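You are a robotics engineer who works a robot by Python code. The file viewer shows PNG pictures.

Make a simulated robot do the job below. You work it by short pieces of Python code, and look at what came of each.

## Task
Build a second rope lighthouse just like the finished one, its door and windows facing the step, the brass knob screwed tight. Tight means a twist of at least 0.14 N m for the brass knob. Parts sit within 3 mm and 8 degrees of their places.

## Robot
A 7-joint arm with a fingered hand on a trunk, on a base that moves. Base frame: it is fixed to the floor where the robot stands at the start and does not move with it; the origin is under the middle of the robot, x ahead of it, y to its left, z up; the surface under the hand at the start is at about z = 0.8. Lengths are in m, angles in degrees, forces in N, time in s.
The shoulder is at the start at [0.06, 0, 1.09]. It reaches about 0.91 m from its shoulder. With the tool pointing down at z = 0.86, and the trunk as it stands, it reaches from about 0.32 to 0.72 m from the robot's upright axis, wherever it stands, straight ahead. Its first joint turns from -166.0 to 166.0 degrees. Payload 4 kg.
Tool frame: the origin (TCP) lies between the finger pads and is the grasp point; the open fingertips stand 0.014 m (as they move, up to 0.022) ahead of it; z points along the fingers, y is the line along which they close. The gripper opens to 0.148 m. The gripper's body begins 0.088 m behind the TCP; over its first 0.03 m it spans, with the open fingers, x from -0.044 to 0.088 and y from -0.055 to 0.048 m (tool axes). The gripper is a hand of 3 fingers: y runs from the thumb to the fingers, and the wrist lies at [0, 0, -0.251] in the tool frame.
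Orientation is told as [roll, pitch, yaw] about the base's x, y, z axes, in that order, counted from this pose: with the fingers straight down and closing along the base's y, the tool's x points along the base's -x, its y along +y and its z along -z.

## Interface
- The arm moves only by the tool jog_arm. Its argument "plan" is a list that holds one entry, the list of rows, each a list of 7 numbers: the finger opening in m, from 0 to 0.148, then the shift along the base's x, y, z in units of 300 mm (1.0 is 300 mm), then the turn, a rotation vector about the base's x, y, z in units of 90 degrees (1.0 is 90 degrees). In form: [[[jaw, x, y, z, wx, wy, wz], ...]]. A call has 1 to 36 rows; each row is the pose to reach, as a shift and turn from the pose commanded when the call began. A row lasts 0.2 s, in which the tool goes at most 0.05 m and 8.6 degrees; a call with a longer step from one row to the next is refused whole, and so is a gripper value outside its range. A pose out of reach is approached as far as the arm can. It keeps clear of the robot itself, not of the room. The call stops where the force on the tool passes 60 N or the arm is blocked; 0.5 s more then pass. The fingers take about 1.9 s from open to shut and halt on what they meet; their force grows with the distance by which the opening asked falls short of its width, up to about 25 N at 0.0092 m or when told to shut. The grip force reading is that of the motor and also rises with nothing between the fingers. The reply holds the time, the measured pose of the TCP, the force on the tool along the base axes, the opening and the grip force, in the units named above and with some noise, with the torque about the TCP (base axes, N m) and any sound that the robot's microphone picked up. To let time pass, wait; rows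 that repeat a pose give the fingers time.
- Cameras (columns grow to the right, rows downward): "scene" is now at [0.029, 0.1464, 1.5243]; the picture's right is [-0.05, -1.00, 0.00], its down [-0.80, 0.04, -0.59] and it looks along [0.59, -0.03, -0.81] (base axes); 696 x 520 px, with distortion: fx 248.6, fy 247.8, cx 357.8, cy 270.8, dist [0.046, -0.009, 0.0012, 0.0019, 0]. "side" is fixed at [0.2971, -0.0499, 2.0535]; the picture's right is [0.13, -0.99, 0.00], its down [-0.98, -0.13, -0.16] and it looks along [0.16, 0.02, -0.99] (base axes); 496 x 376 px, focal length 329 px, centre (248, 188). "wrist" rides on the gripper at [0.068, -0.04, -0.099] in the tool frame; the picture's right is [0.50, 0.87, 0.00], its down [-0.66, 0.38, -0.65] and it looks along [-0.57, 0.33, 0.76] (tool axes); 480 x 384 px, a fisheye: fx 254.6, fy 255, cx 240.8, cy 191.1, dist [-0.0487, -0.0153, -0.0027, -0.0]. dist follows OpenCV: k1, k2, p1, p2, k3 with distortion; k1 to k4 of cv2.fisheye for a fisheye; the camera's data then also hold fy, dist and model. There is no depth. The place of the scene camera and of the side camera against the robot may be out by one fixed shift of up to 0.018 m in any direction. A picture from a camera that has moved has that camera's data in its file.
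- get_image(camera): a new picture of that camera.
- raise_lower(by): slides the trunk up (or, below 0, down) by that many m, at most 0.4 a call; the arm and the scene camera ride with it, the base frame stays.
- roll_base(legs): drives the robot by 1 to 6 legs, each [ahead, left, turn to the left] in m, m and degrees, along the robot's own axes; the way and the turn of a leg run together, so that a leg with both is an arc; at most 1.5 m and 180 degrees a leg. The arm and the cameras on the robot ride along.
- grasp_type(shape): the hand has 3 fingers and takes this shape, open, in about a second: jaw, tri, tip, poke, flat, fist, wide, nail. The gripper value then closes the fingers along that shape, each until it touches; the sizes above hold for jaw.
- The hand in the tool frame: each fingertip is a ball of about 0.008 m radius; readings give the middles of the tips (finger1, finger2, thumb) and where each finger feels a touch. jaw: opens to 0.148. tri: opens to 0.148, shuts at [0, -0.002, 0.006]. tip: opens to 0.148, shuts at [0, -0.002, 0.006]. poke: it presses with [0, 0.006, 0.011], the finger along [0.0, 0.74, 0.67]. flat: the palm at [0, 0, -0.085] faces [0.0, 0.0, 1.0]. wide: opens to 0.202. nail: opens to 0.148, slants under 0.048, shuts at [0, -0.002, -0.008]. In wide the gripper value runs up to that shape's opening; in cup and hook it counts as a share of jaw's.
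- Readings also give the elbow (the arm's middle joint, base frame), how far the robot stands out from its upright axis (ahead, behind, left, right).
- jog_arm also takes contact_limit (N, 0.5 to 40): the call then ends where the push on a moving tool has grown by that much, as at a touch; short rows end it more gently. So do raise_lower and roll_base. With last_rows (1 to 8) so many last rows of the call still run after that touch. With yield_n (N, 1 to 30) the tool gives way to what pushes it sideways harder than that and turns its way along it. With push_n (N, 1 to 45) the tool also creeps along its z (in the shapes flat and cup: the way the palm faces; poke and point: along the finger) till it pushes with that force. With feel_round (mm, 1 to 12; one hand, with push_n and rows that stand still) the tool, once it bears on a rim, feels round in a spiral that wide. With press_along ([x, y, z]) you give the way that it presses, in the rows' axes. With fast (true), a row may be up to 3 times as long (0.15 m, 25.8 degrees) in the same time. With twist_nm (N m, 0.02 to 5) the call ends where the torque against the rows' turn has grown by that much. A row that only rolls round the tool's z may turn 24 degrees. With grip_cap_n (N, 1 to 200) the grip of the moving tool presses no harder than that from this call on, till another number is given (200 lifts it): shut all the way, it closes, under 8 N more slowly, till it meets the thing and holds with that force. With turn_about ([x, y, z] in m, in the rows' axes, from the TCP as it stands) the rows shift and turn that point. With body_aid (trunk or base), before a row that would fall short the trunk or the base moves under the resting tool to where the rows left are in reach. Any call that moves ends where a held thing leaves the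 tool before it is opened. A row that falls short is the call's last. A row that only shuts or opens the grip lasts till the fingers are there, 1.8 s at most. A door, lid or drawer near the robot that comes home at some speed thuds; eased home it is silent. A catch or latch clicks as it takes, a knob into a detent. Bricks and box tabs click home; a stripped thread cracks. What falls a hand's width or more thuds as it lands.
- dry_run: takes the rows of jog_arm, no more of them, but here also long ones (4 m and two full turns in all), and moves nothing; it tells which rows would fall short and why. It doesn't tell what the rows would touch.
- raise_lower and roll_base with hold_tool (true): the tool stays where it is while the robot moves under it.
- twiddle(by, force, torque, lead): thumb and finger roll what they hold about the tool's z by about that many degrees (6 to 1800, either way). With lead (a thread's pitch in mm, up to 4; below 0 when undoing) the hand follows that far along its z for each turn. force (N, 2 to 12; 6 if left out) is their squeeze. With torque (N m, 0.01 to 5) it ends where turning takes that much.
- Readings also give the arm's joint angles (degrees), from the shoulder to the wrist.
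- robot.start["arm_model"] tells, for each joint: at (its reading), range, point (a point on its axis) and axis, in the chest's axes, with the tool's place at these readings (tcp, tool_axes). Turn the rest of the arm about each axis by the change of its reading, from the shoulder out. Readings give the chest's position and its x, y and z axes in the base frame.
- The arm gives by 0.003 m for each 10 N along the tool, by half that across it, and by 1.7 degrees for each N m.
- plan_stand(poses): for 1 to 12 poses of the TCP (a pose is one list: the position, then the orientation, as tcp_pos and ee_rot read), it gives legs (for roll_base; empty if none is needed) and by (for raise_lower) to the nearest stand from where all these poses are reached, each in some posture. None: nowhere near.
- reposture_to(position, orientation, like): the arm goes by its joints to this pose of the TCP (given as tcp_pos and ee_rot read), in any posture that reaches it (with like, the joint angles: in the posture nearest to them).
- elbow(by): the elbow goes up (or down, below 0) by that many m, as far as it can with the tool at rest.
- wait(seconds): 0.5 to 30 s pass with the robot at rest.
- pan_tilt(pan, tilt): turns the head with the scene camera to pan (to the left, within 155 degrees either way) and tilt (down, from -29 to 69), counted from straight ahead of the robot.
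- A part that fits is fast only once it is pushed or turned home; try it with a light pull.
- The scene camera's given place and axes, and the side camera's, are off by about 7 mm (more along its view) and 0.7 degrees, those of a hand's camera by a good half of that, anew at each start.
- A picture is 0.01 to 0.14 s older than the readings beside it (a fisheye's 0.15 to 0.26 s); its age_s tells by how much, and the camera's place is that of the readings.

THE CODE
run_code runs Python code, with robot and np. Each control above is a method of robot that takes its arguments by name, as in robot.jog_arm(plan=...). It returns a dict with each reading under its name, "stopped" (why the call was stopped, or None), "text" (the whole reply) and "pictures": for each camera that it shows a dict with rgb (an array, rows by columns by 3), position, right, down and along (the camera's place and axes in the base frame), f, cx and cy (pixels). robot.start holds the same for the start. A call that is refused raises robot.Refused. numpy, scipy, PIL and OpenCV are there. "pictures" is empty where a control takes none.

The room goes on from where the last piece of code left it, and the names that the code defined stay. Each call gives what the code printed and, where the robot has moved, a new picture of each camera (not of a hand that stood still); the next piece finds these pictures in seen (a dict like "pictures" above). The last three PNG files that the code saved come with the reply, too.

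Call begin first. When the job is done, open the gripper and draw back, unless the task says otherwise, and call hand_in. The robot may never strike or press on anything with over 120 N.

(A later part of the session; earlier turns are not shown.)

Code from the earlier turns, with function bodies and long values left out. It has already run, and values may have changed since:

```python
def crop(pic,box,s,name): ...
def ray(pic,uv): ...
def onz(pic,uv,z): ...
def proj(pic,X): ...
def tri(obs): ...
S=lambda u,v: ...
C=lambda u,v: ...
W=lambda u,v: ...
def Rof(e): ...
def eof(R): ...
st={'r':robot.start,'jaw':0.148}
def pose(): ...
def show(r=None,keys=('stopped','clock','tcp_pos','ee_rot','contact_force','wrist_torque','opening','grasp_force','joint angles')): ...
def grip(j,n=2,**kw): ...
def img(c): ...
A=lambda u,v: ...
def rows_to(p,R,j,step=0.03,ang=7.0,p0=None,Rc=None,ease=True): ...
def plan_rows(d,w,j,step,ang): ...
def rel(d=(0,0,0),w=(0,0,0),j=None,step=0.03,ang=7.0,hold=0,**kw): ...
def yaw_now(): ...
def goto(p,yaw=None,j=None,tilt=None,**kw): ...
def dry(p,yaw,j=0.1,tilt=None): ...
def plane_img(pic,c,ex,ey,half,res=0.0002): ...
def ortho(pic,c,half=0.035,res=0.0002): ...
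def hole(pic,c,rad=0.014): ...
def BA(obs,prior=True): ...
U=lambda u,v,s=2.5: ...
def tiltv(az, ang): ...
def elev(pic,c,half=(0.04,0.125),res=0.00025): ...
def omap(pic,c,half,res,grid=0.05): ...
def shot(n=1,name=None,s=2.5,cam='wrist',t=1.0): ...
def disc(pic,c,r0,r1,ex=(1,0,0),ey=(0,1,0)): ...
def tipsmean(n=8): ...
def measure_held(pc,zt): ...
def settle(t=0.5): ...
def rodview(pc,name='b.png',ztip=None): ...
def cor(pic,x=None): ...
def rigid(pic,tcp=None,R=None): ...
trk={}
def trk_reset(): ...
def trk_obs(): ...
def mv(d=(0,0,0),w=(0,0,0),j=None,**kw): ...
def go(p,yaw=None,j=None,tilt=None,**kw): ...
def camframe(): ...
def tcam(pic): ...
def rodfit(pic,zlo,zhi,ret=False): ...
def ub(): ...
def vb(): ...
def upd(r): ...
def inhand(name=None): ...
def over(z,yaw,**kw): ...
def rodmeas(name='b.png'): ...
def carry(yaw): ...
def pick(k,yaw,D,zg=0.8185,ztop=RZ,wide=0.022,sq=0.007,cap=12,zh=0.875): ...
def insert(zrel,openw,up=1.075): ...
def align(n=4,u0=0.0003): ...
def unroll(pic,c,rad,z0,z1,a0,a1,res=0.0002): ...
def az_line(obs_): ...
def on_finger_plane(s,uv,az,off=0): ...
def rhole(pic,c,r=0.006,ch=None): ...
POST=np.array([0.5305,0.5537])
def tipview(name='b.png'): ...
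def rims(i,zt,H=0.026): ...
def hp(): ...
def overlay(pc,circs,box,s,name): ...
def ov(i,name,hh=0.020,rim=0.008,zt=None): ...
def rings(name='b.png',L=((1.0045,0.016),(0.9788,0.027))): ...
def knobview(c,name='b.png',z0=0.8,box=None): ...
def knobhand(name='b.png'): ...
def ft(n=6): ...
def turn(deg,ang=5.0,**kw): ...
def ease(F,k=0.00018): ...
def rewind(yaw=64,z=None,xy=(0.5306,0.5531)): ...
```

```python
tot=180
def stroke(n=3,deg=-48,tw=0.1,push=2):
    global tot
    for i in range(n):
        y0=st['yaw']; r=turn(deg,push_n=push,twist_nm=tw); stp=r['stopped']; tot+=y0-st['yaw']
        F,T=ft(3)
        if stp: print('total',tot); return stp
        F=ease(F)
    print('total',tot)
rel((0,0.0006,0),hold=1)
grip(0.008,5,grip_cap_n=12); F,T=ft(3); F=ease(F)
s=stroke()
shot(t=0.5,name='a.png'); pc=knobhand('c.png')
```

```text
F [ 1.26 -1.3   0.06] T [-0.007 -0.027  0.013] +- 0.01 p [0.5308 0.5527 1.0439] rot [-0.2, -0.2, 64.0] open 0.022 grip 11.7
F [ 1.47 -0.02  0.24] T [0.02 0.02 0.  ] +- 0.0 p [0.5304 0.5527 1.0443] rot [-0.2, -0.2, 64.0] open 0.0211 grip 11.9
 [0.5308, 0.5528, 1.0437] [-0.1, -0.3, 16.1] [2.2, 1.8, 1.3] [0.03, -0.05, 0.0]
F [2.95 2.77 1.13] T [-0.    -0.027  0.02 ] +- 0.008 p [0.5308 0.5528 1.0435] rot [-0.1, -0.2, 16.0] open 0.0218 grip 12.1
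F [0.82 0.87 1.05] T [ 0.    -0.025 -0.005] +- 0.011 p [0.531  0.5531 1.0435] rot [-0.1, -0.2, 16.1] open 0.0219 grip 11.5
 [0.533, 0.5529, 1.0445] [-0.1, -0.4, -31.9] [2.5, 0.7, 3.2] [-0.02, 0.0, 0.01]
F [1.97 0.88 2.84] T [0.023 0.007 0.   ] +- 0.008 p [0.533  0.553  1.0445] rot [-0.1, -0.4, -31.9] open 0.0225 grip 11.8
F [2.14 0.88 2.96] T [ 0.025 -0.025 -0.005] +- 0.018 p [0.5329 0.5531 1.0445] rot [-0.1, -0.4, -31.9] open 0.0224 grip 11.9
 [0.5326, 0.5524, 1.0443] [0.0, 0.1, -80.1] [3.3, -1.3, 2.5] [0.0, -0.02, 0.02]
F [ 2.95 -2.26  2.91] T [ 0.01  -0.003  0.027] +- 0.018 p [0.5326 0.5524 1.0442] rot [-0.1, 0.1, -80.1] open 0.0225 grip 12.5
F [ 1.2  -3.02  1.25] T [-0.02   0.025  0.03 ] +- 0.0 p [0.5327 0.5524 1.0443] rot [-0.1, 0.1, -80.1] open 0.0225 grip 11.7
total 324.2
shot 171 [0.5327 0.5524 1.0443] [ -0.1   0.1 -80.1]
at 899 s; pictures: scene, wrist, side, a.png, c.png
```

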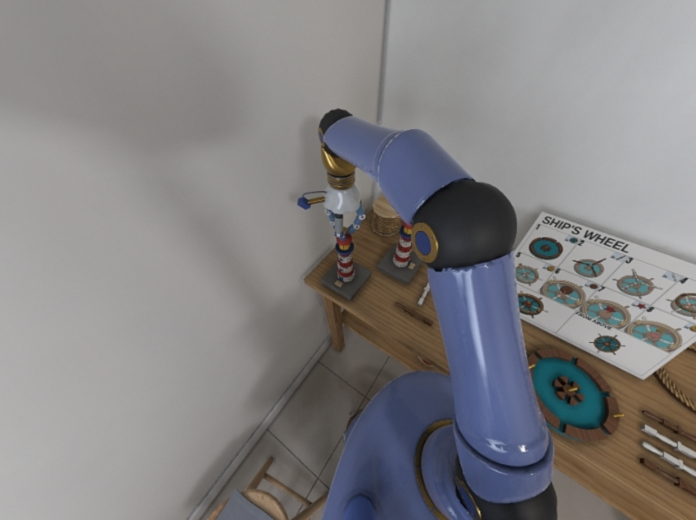

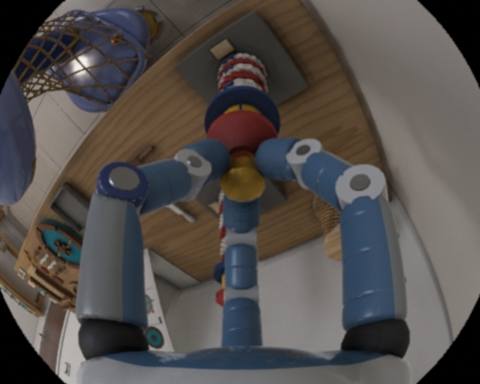

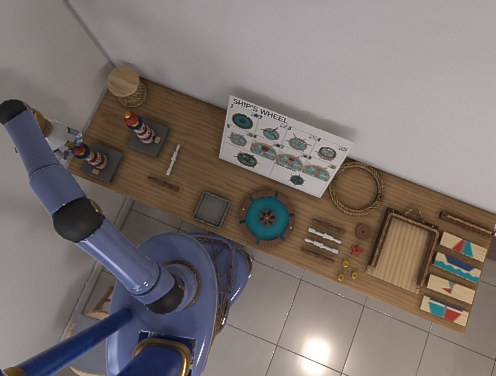

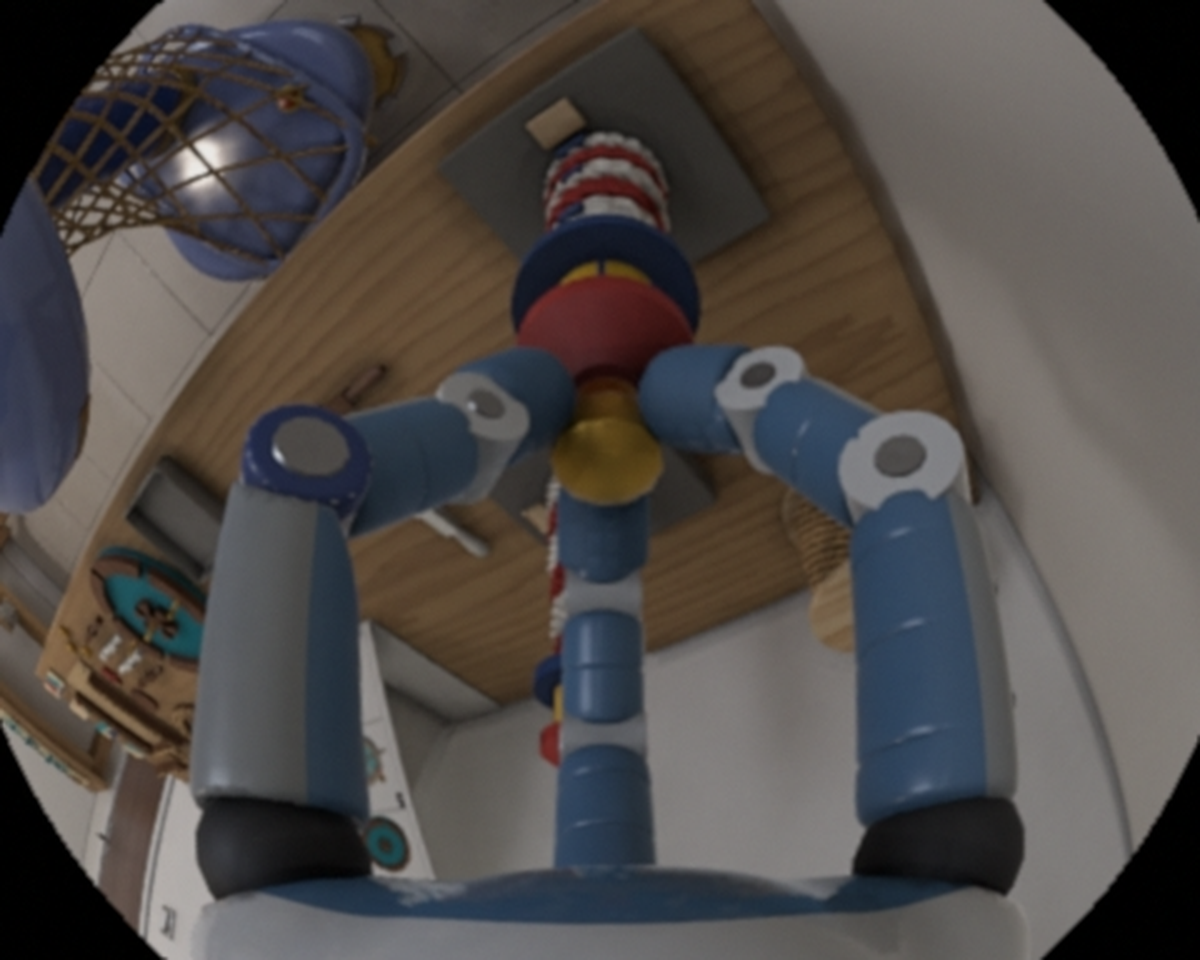

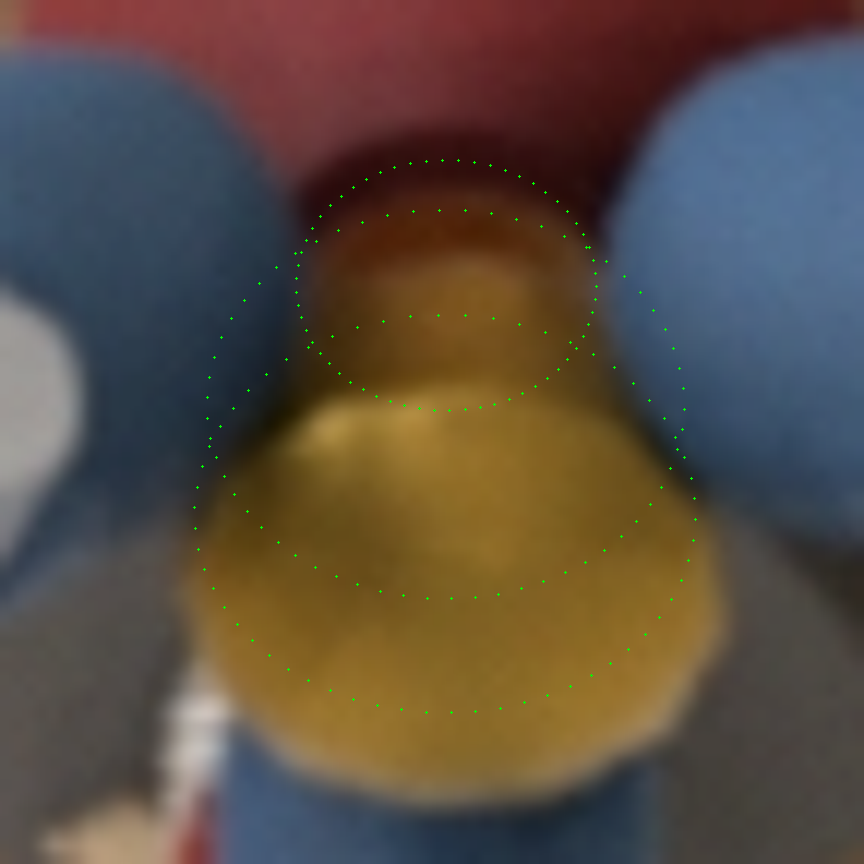

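```python
for k in range(2):
    rewind(70,z=1.0462,xy=(0.5308,0.5530))
    grip(0.008,5,grip_cap_n=12); F,T=ft(2); F=ease(F)
    s=stroke(deg=-50)
    if s: break
shot(t=0.5,name='a.png'); pc=knobhand('c.png')
```

```text
stopped=None; clock=908.1; tcp_pos=[0.5301, 0.5523, 1.0451]; ee_rot=[-0.1, -0.3, 70.0]; contact_force=[-0.4, 0.2, -0.5]; wrist_torque=[-0.01, -0.01, 0.0]; opening=0.0358; grasp_force=0.0; joint angles=[-24.2, 40.0, 35.4, 68.7, -22.5, 77.6, -102.5]
F [ 0.44 -0.36 -0.42] T [ 0.   -0.01  0.01] +- 0.007 p [0.5317 0.5531 1.0445] rot [-0.1, -0.2, 70.0] open 0.0208 grip 11.8
 [0.5315, 0.5535, 1.043] [-0.3, -0.2, 19.8] [0.3, 0.5, 0.6] [-0.02, -0.01, 0.05]
F [ 0.22 -0.44  1.04] T [-0.017 -0.003  0.017] +- 0.011 p [0.5315 0.5534 1.043 ] rot [-0.3, -0.1, 20.0] open 0.0204 grip 11.7
 [0.5314, 0.5536, 1.043] [0.0, -0.1, -30.0] [1.7, 0.9, 1.3] [0.02, -0.05, 0.03]
F [2.46 0.84 1.59] T [ 0.003 -0.023  0.017] +- 0.011 p [0.5313 0.5535 1.0429] rot [0.1, -0.1, -30.0] open 0.0201 grip 12.0
F [ 0.8  -0.42  1.09] T [ 0.025 -0.01  -0.005] +- 0.004 p [0.5315 0.5536 1.043 ] rot [0.1, -0.1, -30.0] open 0.0201 grip 12.4
 [0.5319, 0.5536, 1.0427] [-0.1, -0.2, -80.0] [0.4, 0.0, 1.9] [0.0, -0.01, 0.04]
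F [ 0.05 -0.34  1.29] T [-0.017  0.013  0.013] +- 0.007 p [0.532  0.5536 1.0427] rot [-0.1, -0.2, -80.0] open 0.0205 grip 12.5
total 474.29999999999995
stopped=None; clock=935.2; tcp_pos=[0.5295, 0.5529, 1.0455]; ee_rot=[-0.1, 0.2, 69.9]; contact_force=[-0.5, -0.5, -0.3]; wrist_torque=[0.0, 0.03, -0.01]; opening=0.0373; grasp_force=0.0; joint angles=[-24.7, 40.2, 35.1, 68.1, -22.5, 78.3, -102.5]
F [ 1.1  -0.16 -0.12] T [-0.015 -0.025  0.005] +- 0.004 p [0.5309 0.5525 1.0457] rot [-0.1, 0.2, 69.9] open 0.0232 grip 9.0
F [-0.87 -1.2   0.02] T [-0.01   0.    -0.005] +- 0.004 p [0.5311 0.5526 1.0458] rot [-0.1, 0.2, 69.9] open 0.0227 grip 12.0
 [0.5302, 0.5529, 1.0442] [0.0, 0.1, 20.2] [0.3, 0.3, 2.5] [0.01, -0.03, 0.03]
F [ 0.69 -0.35  3.03] T [-0.01  -0.02   0.013] +- 0.007 p [0.5302 0.553  1.0442] rot [0.1, 0.1, 19.9] open 0.0242 grip 11.7
 [0.5303, 0.5527, 1.0441] [0.1, 0.0, -29.9] [2.6, 0.9, 0.5] [-0.02, -0.02, 0.03]
F [2.5  0.6  1.26] T [ 0.01  -0.007  0.003] +- 0.011 p [0.5303 0.5527 1.0441] rot [0.1, 0.0, -29.9] open 0.0242 grip 12.4
F [ 0.73 -0.26  5.06] T [ 0.01   0.005 -0.01 ] +- 0.021 p [0.5304 0.5527 1.0438] rot [0.2, 0.0, -29.9] open 0.0242 grip 12.0
 [0.5307, 0.5527, 1.0439] [-0.1, 0.2, -79.8] [2.2, 0.6, 1.7] [-0.01, -0.03, 0.04]
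F [2.28 0.52 1.63] T [-0.013  0.01   0.023] +- 0.005 p [0.5306 0.5528 1.0439] rot [-0.1, 0.2, -79.8] open 0.0242 grip 12.2
F [1.05 0.29 1.  ] T [-0.015  0.01   0.   ] +- 0.007 p [0.5317 0.5536 1.0454] rot [-0.1, 0.2, -79.7] open 0.0242 grip 12.2
total 624.0999999999999
shot 172 [0.5317 0.5536 1.0454] [ -0.1   0.2 -79.7]
at 959 s; pictures: scene, wrist, side, a.png, c.png
```

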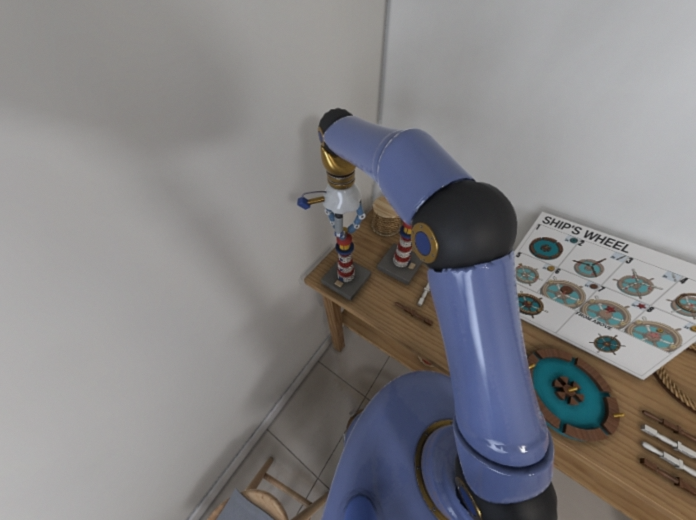

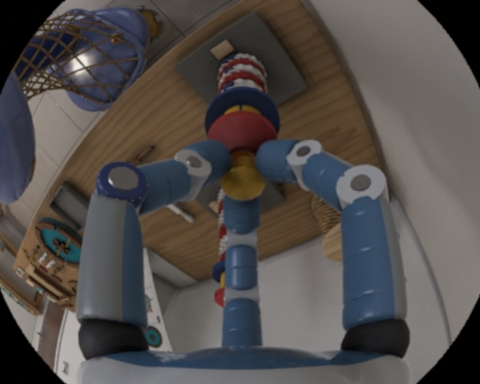

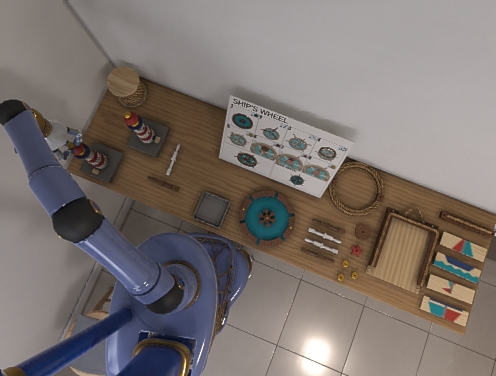

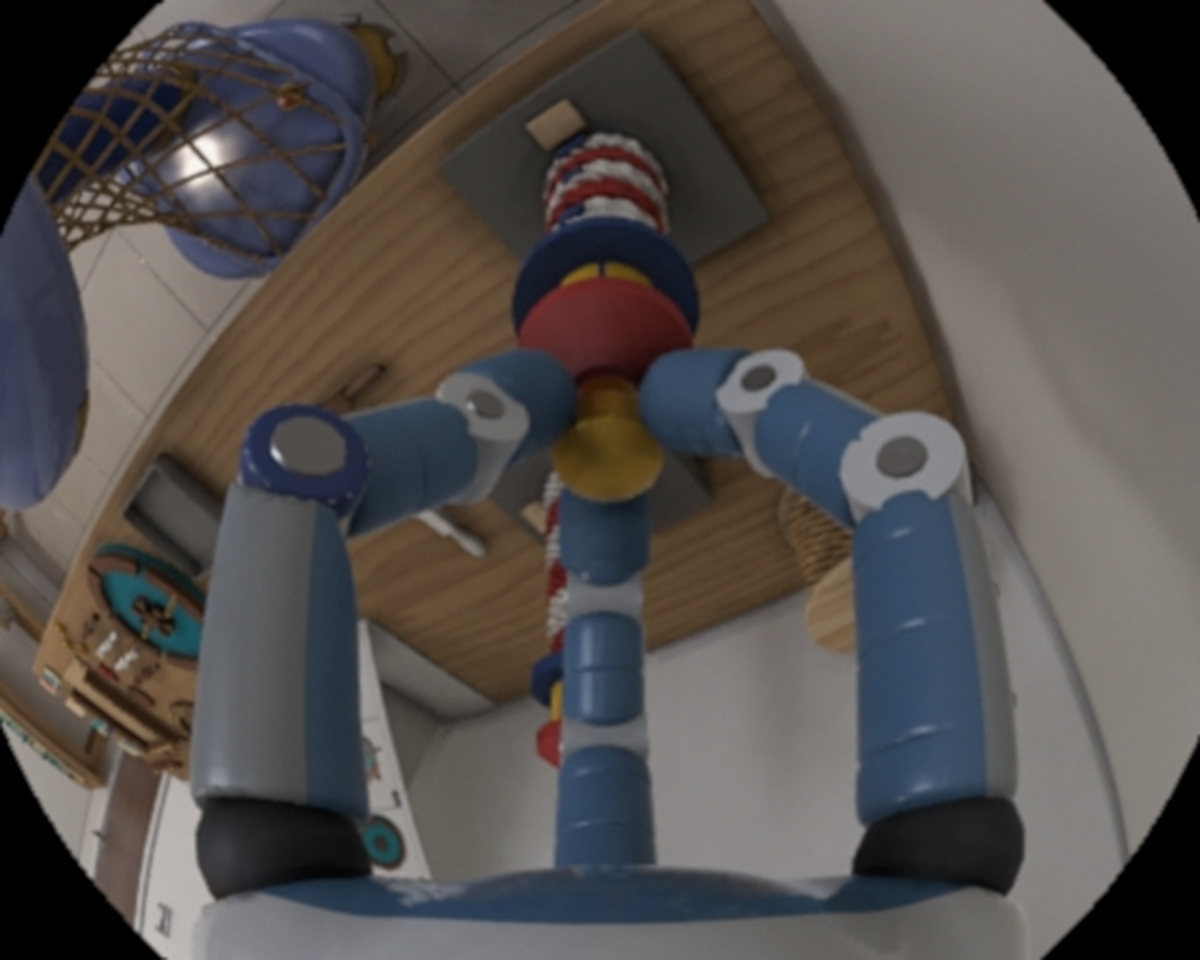

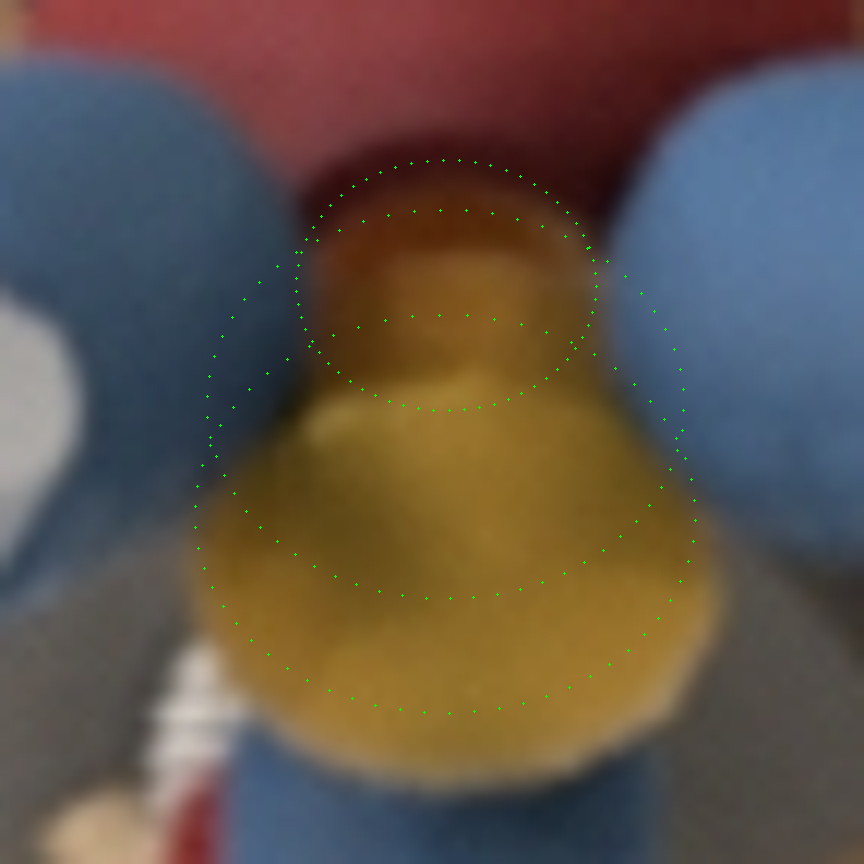

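```python
for k in range(3):
    rewind(70,z=1.0455,xy=(0.5308,0.5530))
    grip(0.008,5,grip_cap_n=12); F,T=ft(2); F=ease(F)
    s=stroke(deg=-50)
    if s: break
shot(t=0.5,name='a.png'); pc=knobhand('c.png')
```

```text
stopped=None; clock=966.1; tcp_pos=[0.5317, 0.5516, 1.0467]; ee_rot=[0.2, 0.2, 69.8]; contact_force=[0.0, -0.5, -0.1]; wrist_torque=[0.01, 0.01, -0.02]; opening=0.0356; grasp_force=0.1; joint angles=[-24.4, 40.2, 35.0, 68.2, -22.1, 78.1, -102.6]
F [ 1.31  0.12 -0.82] T [-0.005  0.005  0.025] +- 0.011 p [0.5305 0.5535 1.0451] rot [0.2, 0.2, 69.8] open 0.0203 grip 8.5
F [ 1.35  0.54 -0.62] T [ 0.03 -0.02  0.02] +- 0.007 p [0.5304 0.5536 1.0452] rot [0.2, 0.2, 69.8] open 0.0206 grip 8.2
 [0.5311, 0.5536, 1.0443] [0.3, -0.1, 19.7] [-0.3, 1.3, 1.0] [0.01, 0.04, -0.01]
F [-0.35  1.06  1.48] T [0.023 0.003 0.037] +- 0.007 p [0.5312 0.5533 1.0442] rot [0.3, -0.2, 19.6] open 0.0231 grip 8.2
F [0.05 1.58 1.13] T [ 0.02  -0.01  -0.015] +- 0.018 p [0.5313 0.5534 1.0442] rot [0.3, -0.2, 19.6] open 0.023 grip 8.2
 [0.531, 0.5536, 1.0439] [0.2, -0.1, -30.2] [-1.5, 1.5, 1.6] [0.03, -0.03, 0.04]
F [-0.59  0.44  1.05] T [0.017 0.03  0.027] +- 0.007 p [0.531  0.5536 1.044 ] rot [0.3, 0.0, -29.9] open 0.0222 grip 8.2
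 [0.5309, 0.5537, 1.0438] [0.1, 0.1, -80.1] [-0.2, 0.6, 2.6] [0.03, -0.01, 0.0]
F [-0.07  0.87  1.66] T [0.003 0.01  0.023] +- 0.005 p [0.5309 0.554  1.0439] rot [0.1, 0.1, -80.0] open 0.0215 grip 8.6
total 774.0
stopped=None; clock=995.7; tcp_pos=[0.5308, 0.5528, 1.0455]; ee_rot=[-0.2, -0.2, 70.0]; contact_force=[0.1, -0.6, -0.8]; wrist_torque=[0.0, -0.01, 0.01]; opening=0.0354; grasp_force=0.0; joint angles=[-24.4, 39.8, 35.0, 69.0, -22.2, 77.4, -102.7]
F [2.62 0.26 0.36] T [ 0.035 -0.04   0.025] +- 0.011 p [0.5312 0.5527 1.0451] rot [-0.3, -0.3, 70.0] open 0.0142 grip 11.9
F [2.82 0.4  0.57] T [ 0.005 -0.04   0.05 ] +- 0.007 p [0.5312 0.5527 1.0451] rot [-0.3, -0.3, 70.0] open 0.0142 grip 11.5
 [0.5318, 0.5516, 1.0458] [-0.2, -0.1, 20.0] [1.1, -0.9, 1.4] [0.0, -0.01, 0.02]
F [ 0.44 -0.78  1.14] T [-0.037 -0.013  0.04 ] +- 0.008 p [0.5318 0.5517 1.0459] rot [-0.2, 0.0, 20.2] open 0.0139 grip 8.7
 [0.5313, 0.5516, 1.0455] [0.0, -0.2, -30.0] [-0.7, 0.0, 3.7] [-0.02, -0.01, 0.01]
F [-0.28 -0.24  2.67] T [-0.033  0.007  0.023] +- 0.011 p [0.5314 0.5516 1.0454] rot [0.0, -0.2, -30.0] open 0.0142 grip 12.4
 [0.5301, 0.5529, 1.0448] [-0.3, -0.2, -79.7] [-0.8, 0.9, 1.1] [-0.01, 0.01, 0.05]
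F [-2.44  0.99  0.56] T [0.013 0.02  0.01 ] +- 0.012 p [0.5305 0.5528 1.0448] rot [-0.4, -0.3, -80.1] open 0.0139 grip 12.2
F [-1.1  -0.17  0.89] T [-0.035  0.01   0.015] +- 0.011 p [0.5302 0.553  1.0449] rot [-0.3, -0.2, -80.0] open 0.014 grip 8.5
total 924.2
stopped=None; clock=1024.8; tcp_pos=[0.5311, 0.5527, 1.0439]; ee_rot=[0.2, -0.1, 70.0]; contact_force=[0.0, -0.2, 1.0]; wrist_torque=[-0.01, -0.04, -0.03]; opening=0.0358; grasp_force=0.1; joint angles=[-24.4, 40.1, 35.0, 68.5, -22.0, 77.8, -102.8]
F [-1.32 -1.27 -0.18] T [-0.02  0.01 -0.02] +- 0.014 p [0.5303 0.5531 1.0451] rot [0.3, -0.1, 70.0] open 0.0196 grip 11.6
F [-1.3  -0.96 -0.16] T [0.015 0.    0.   ] +- 0.007 p [0.5303 0.5531 1.0451] rot [0.3, -0.1, 70.0] open 0.0196 grip 12.0
 [0.5305, 0.5533, 1.0437] [0.0, -0.1, 20.0] [0.8, 1.4, 3.9] [0.0, 0.03, 0.01]
F [-0.46  2.59  1.4 ] T [0.027 0.013 0.01 ] +- 0.009 p [0.5305 0.5532 1.0439] rot [0.2, 0.1, 20.0] open 0.0195 grip 11.9
F [-0.5   0.5   0.77] T [ 0.    -0.02   0.025] +- 0.011 p [0.5305 0.5534 1.0439] rot [0.1, 0.0, 20.1] open 0.0196 grip 12.5
 [0.5307, 0.5533, 1.0437] [0.1, 0.0, -30.1] [1.6, 1.3, 0.0] [0.03, -0.03, 0.02]
F [0.48 0.14 1.05] T [0.    0.01  0.033] +- 0.005 p [0.53   0.5532 1.0436] rot [0.1, -0.1, -29.9] open 0.0198 grip 12.3
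 [0.5305, 0.553, 1.0432] [-0.1, 0.0, -79.8] [0.5, -0.8, 3.1] [-0.05, -0.01, 0.02]
F [ 0.23 -0.13  2.95] T [-0.01 -0.01  0.  ] +- 0.008 p [0.5303 0.5528 1.0428] rot [-0.2, 0.0, -79.8] open 0.0205 grip 11.7
total 1074.1000000000001
shot 173 [0.5302 0.5526 1.0426] [ -0.2   0.  -79.8]
at 1046 s; pictures: scene, wrist, side, a.png, c.png
```

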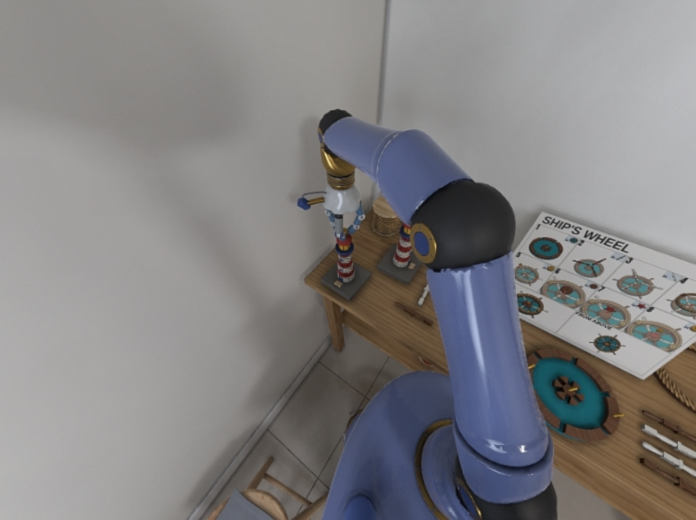

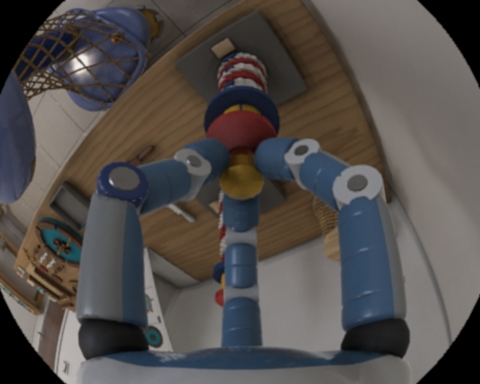

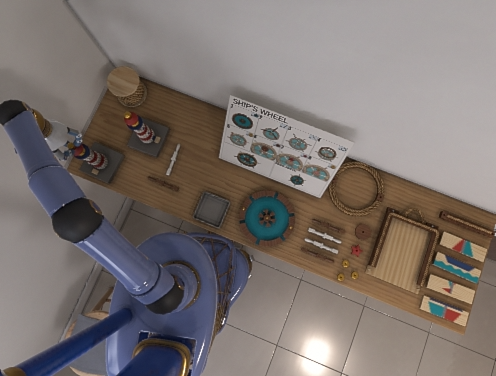

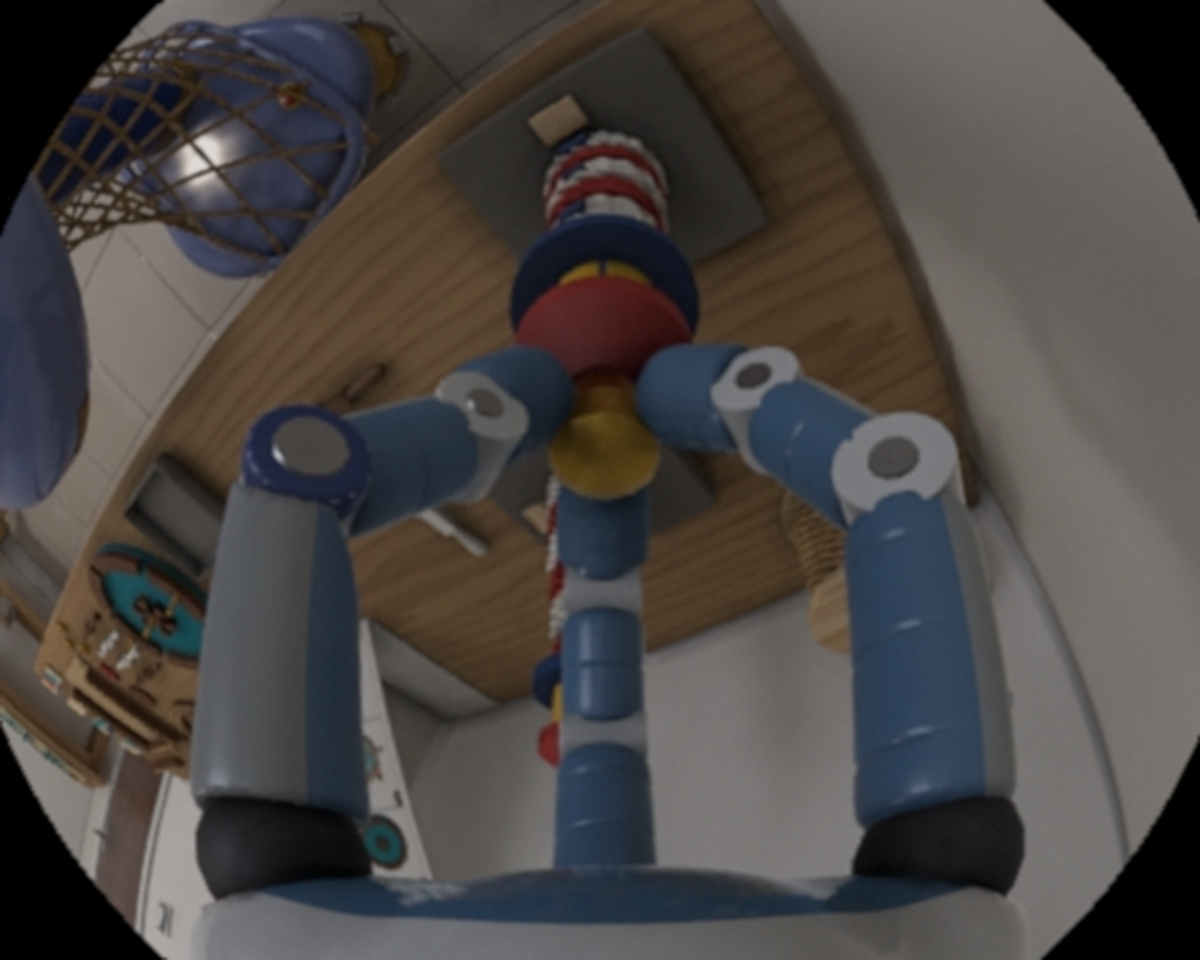

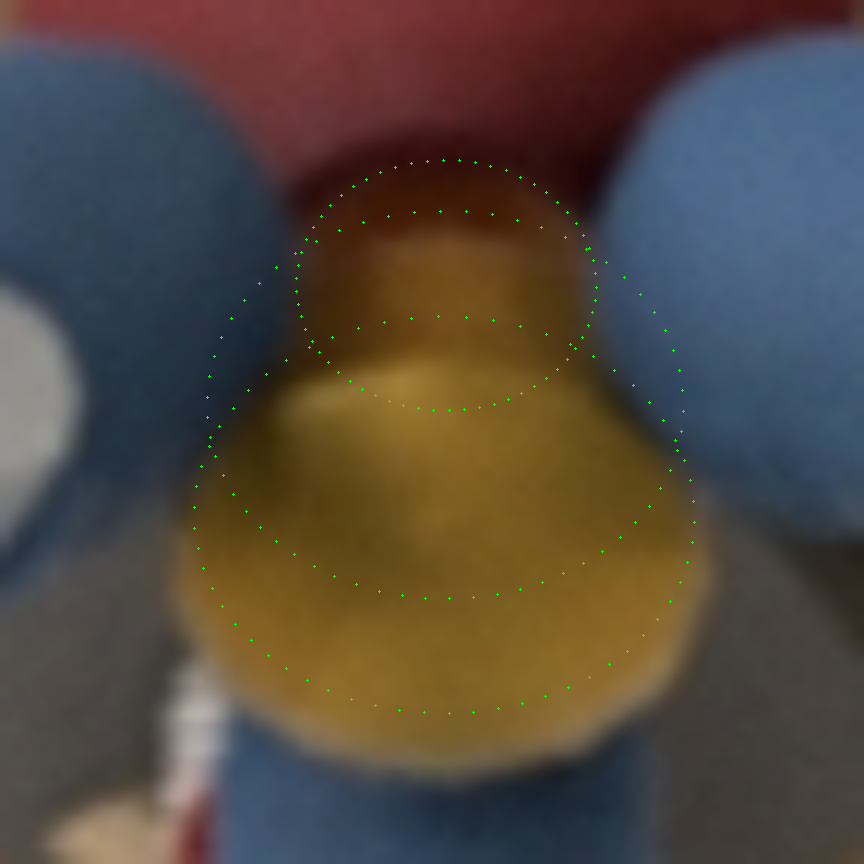

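```python
rewind(70,z=1.0435,xy=(0.5305,0.5531))
shot(t=0.5,name='b.png')
grip(0.008,5,grip_cap_n=7); F,T=ft(2); F=ease(F); print(st['r']['touch'],st['r']['fingertips'])
def stroke(n=5,deg=-30,tw=0.08,push=3,ang=2.5):
    global tot
    for i in range(n):
        y0=st['yaw']; r=turn(deg,ang=ang,push_n=push,twist_nm=tw); stp=r['stopped']; tot+=y0-st['yaw']
        F,T=ft(4)
        if stp or T[2]>0.06: print('total',tot); return stp or 'torque'
        F=ease(F)
    print('total',tot)
s=stroke()
shot(t=0.5,name='a.png'); pc=knobhand('c.png')
```

```text
stopped=None; clock=1053.6; tcp_pos=[0.5308, 0.5527, 1.0422]; ee_rot=[-0.1, -0.1, 69.9]; contact_force=[-0.3, 0.6, 0.8]; wrist_torque=[0.03, 0.0, -0.02]; opening=0.0371; grasp_force=0.0; joint angles=[-24.5, 40.1, 34.9, 68.9, -22.2, 77.3, -102.5]
shot 174 [0.5308 0.5527 1.0422] [-0.1 -0.1 69.9]
F [-0.8  -0.69 -0.29] T [0.005 0.    0.005] +- 0.004 p [0.5321 0.5527 1.0437] rot [-0.1, 0.0, 69.9] open 0.0207 grip 5.8
F [-0.8  -0.65  0.18] T [-0.03  -0.005 -0.005] +- 0.004 p [0.5321 0.5527 1.0437] rot [-0.1, 0.0, 69.9] open 0.0207 grip 4.9
[[0.0102, 0.0059, 0.0057], [-0.0102, 0.0067, 0.0055], [-0.0003, -0.0094, 0.005]] [[0.0155, 0.0089, 0.0069], [-0.0153, 0.0087, 0.0049], [0.0002, -0.0161, 0.005]]
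 [0.5308, 0.5513, 1.0411] [-0.1, -0.3, 40.0] [1.0, -0.3, 3.0] [0.03, 0.0, 0.02]
F [-0.3  -1.03  2.77] T [-0.015  0.01  -0.008] +- 0.014 p [0.5309 0.5515 1.0412] rot [0.0, -0.1, 39.7] open 0.0194 grip 7.4
F [-1.42 -1.15  2.54] T [-0.025  0.01   0.005] +- 0.004 p [0.531  0.5516 1.0413] rot [0.0, -0.1, 39.7] open 0.0194 grip 6.6
 [0.5309, 0.5513, 1.0409] [0.0, -0.2, 10.2] [-1.5, -1.9, 4.0] [-0.03, -0.02, 0.03]
F [-2.22 -1.59  3.3 ] T [-0.02   0.008  0.015] +- 0.011 p [0.5309 0.5513 1.0409] rot [0.0, -0.2, 10.2] open 0.0201 grip 6.7
F [-0.74 -0.89  1.23] T [ 0.   -0.01  0.  ] +- 0.007 p [0.5307 0.5512 1.0411] rot [0.0, -0.2, 10.2] open 0.0211 grip 5.1
 [0.5304, 0.5516, 1.0407] [0.1, 0.0, -20.0] [-2.1, -0.1, 2.0] [0.02, 0.0, 0.02]
F [-2.26 -0.76  2.91] T [-0.018  0.028  0.028] +- 0.004 p [0.5303 0.5516 1.0408] rot [0.1, 0.0, -19.8] open 0.0208 grip 7.1
F [-0.79 -0.73  2.98] T [ 0.005 -0.005  0.035] +- 0.004 p [0.5301 0.5515 1.0408] rot [0.2, -0.1, -20.0] open 0.0208 grip 7.2
 [0.53, 0.5516, 1.0406] [0.2, 0.0, -50.0] [-1.7, 0.7, 2.5] [0.0, 0.05, 0.05]
F [-2.13  0.84  2.74] T [0.005 0.032 0.03 ] +- 0.009 p [0.5301 0.5516 1.0404] rot [0.2, 0.0, -50.0] open 0.0214 grip 7.3
F [-0.37 -0.12  3.33] T [0.    0.005 0.01 ] +- 0.0 p [0.529  0.5525 1.0402] rot [0.3, -0.1, -50.0] open 0.0205 grip 7.5
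 [0.529, 0.5526, 1.04] [0.2, -0.1, -79.8] [0.2, 0.3, 2.4] [-0.02, -0.01, 0.04]
F [-0.84  2.14  1.86] T [0.022 0.01  0.032] +- 0.005 p [0.5291 0.5524 1.0402] rot [0.2, -0.1, -79.8] open 0.0204 grip 7.0
F [-0.4   0.88  2.78] T [0.01 0.   0.04] +- 0.007 p [0.529  0.5526 1.04  ] rot [0.2, -0.1, -79.8] open 0.0204 grip 6.9
total 1223.9
shot 175 [0.529  0.5526 1.04  ] [  0.2  -0.1 -79.8]
at 1096 s; pictures: scene, wrist, side, b.png, a.png, c.png
```

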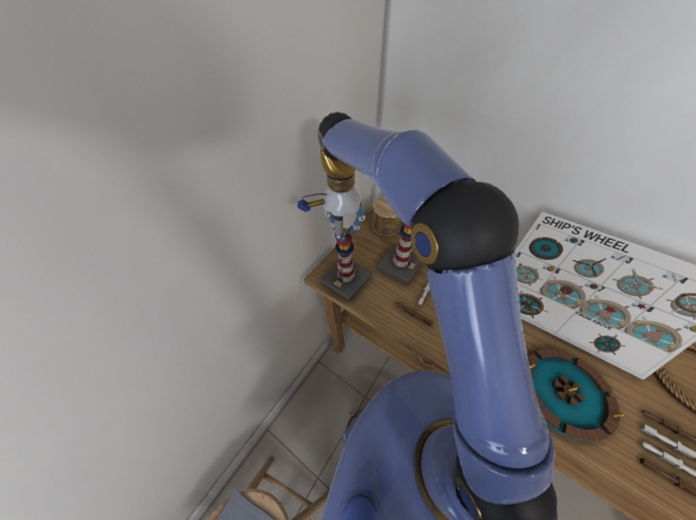

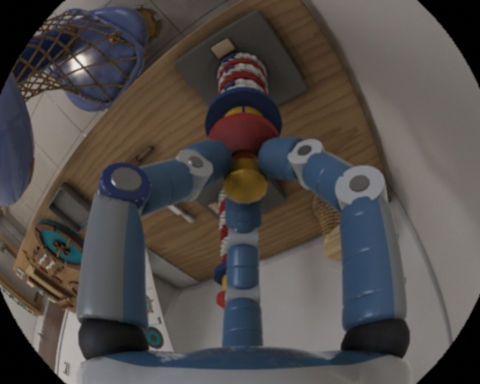

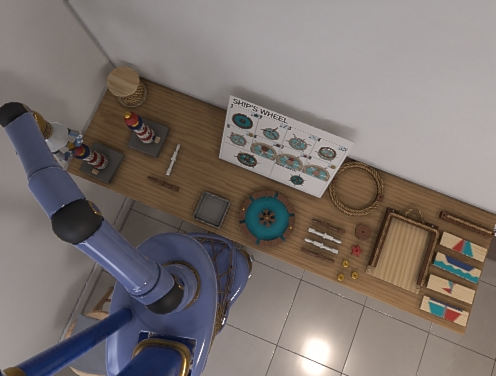

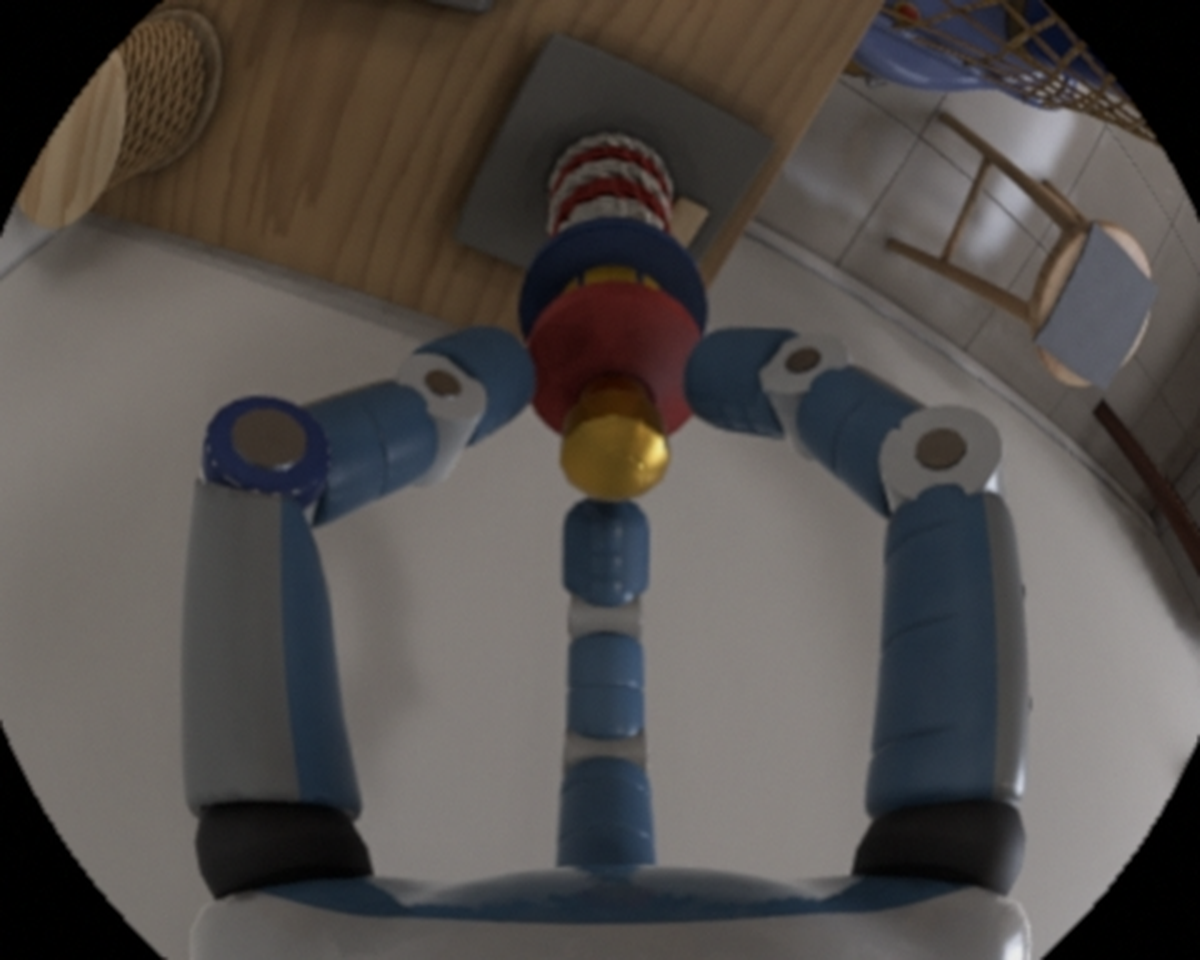

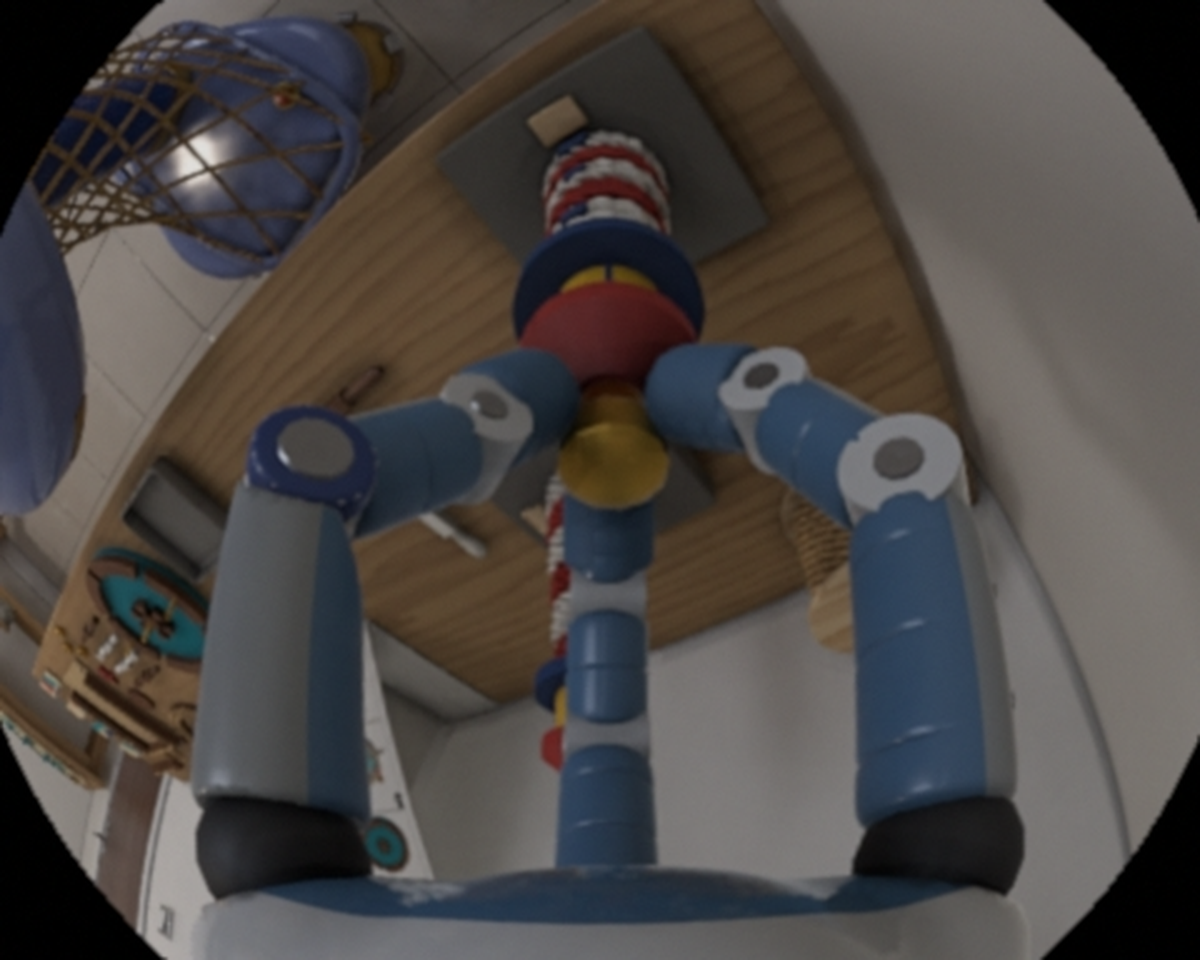

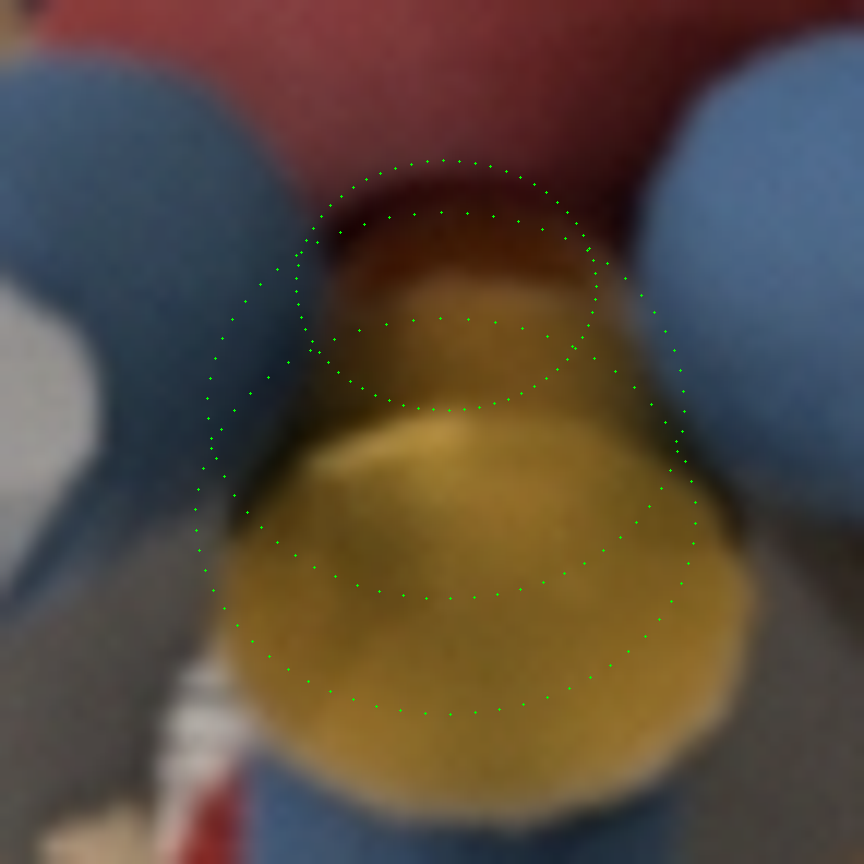

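```python
rewind(70,z=1.0445,xy=(0.5302,0.5528))
shot(t=0.5); pc=knobhand('b.png')
grip(0.008,5,grip_cap_n=9); F,T=ft(2); F=ease(F); print(st['r']['touch'],st['r']['fingertips'])
s=stroke(push=2)
shot(t=0.5,name='a.png'); pc=knobhand('c.png')
```

```text
stopped=None; clock=1102.8; tcp_pos=[0.5309, 0.5538, 1.0457]; ee_rot=[0.0, 0.0, 69.9]; contact_force=[-0.2, 0.4, -0.2]; wrist_torque=[0.01, 0.03, -0.02]; opening=0.0362; grasp_force=0.1; joint angles=[-24.6, 40.1, 34.9, 68.6, -22.0, 77.7, -102.6]
shot 176 [0.531  0.5538 1.0457] [ 0.   0.  69.9]
F [-0.75 -0.48 -0.  ] T [0.    0.035 0.025] +- 0.011 p [0.5311 0.5511 1.0439] rot [0.0, 0.0, 69.9] open 0.0198 grip 6.6
[[0.0092, 0.0065, 0.0056], [-0.0095, 0.0055, 0.0045], [-0.0001, -0.0114, 0.0051]] [[0.0145, 0.0077, 0.0058], [-0.0142, 0.0082, 0.0054], [-0.0004, -0.0165, 0.0052]]
 [0.5311, 0.5511, 1.043] [0.2, -0.2, 39.7] [0.1, -0.8, 1.2] [0.0, 0.02, 0.09]
F [-0.17 -0.78  1.3 ] T [-0.018  0.002  0.048] +- 0.007 p [0.531  0.551  1.0431] rot [0.1, -0.2, 39.7] open 0.0188 grip 9.0
 [0.5309, 0.5512, 1.0428] [0.0, -0.1, 10.0] [-0.6, 0.0, 1.6] [-0.01, -0.03, 0.06]
F [-0.16 -0.53  0.88] T [ 0.008 -0.023  0.068] +- 0.005 p [0.5309 0.5512 1.0427] rot [0.0, -0.1, 10.0] open 0.0202 grip 9.1
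total 1283.9
shot 177 [0.5309 0.5512 1.0427] [ 0.  -0.1 10. ]
at 1118 s; pictures: scene, wrist, side, b.png, a.png, c.png
```

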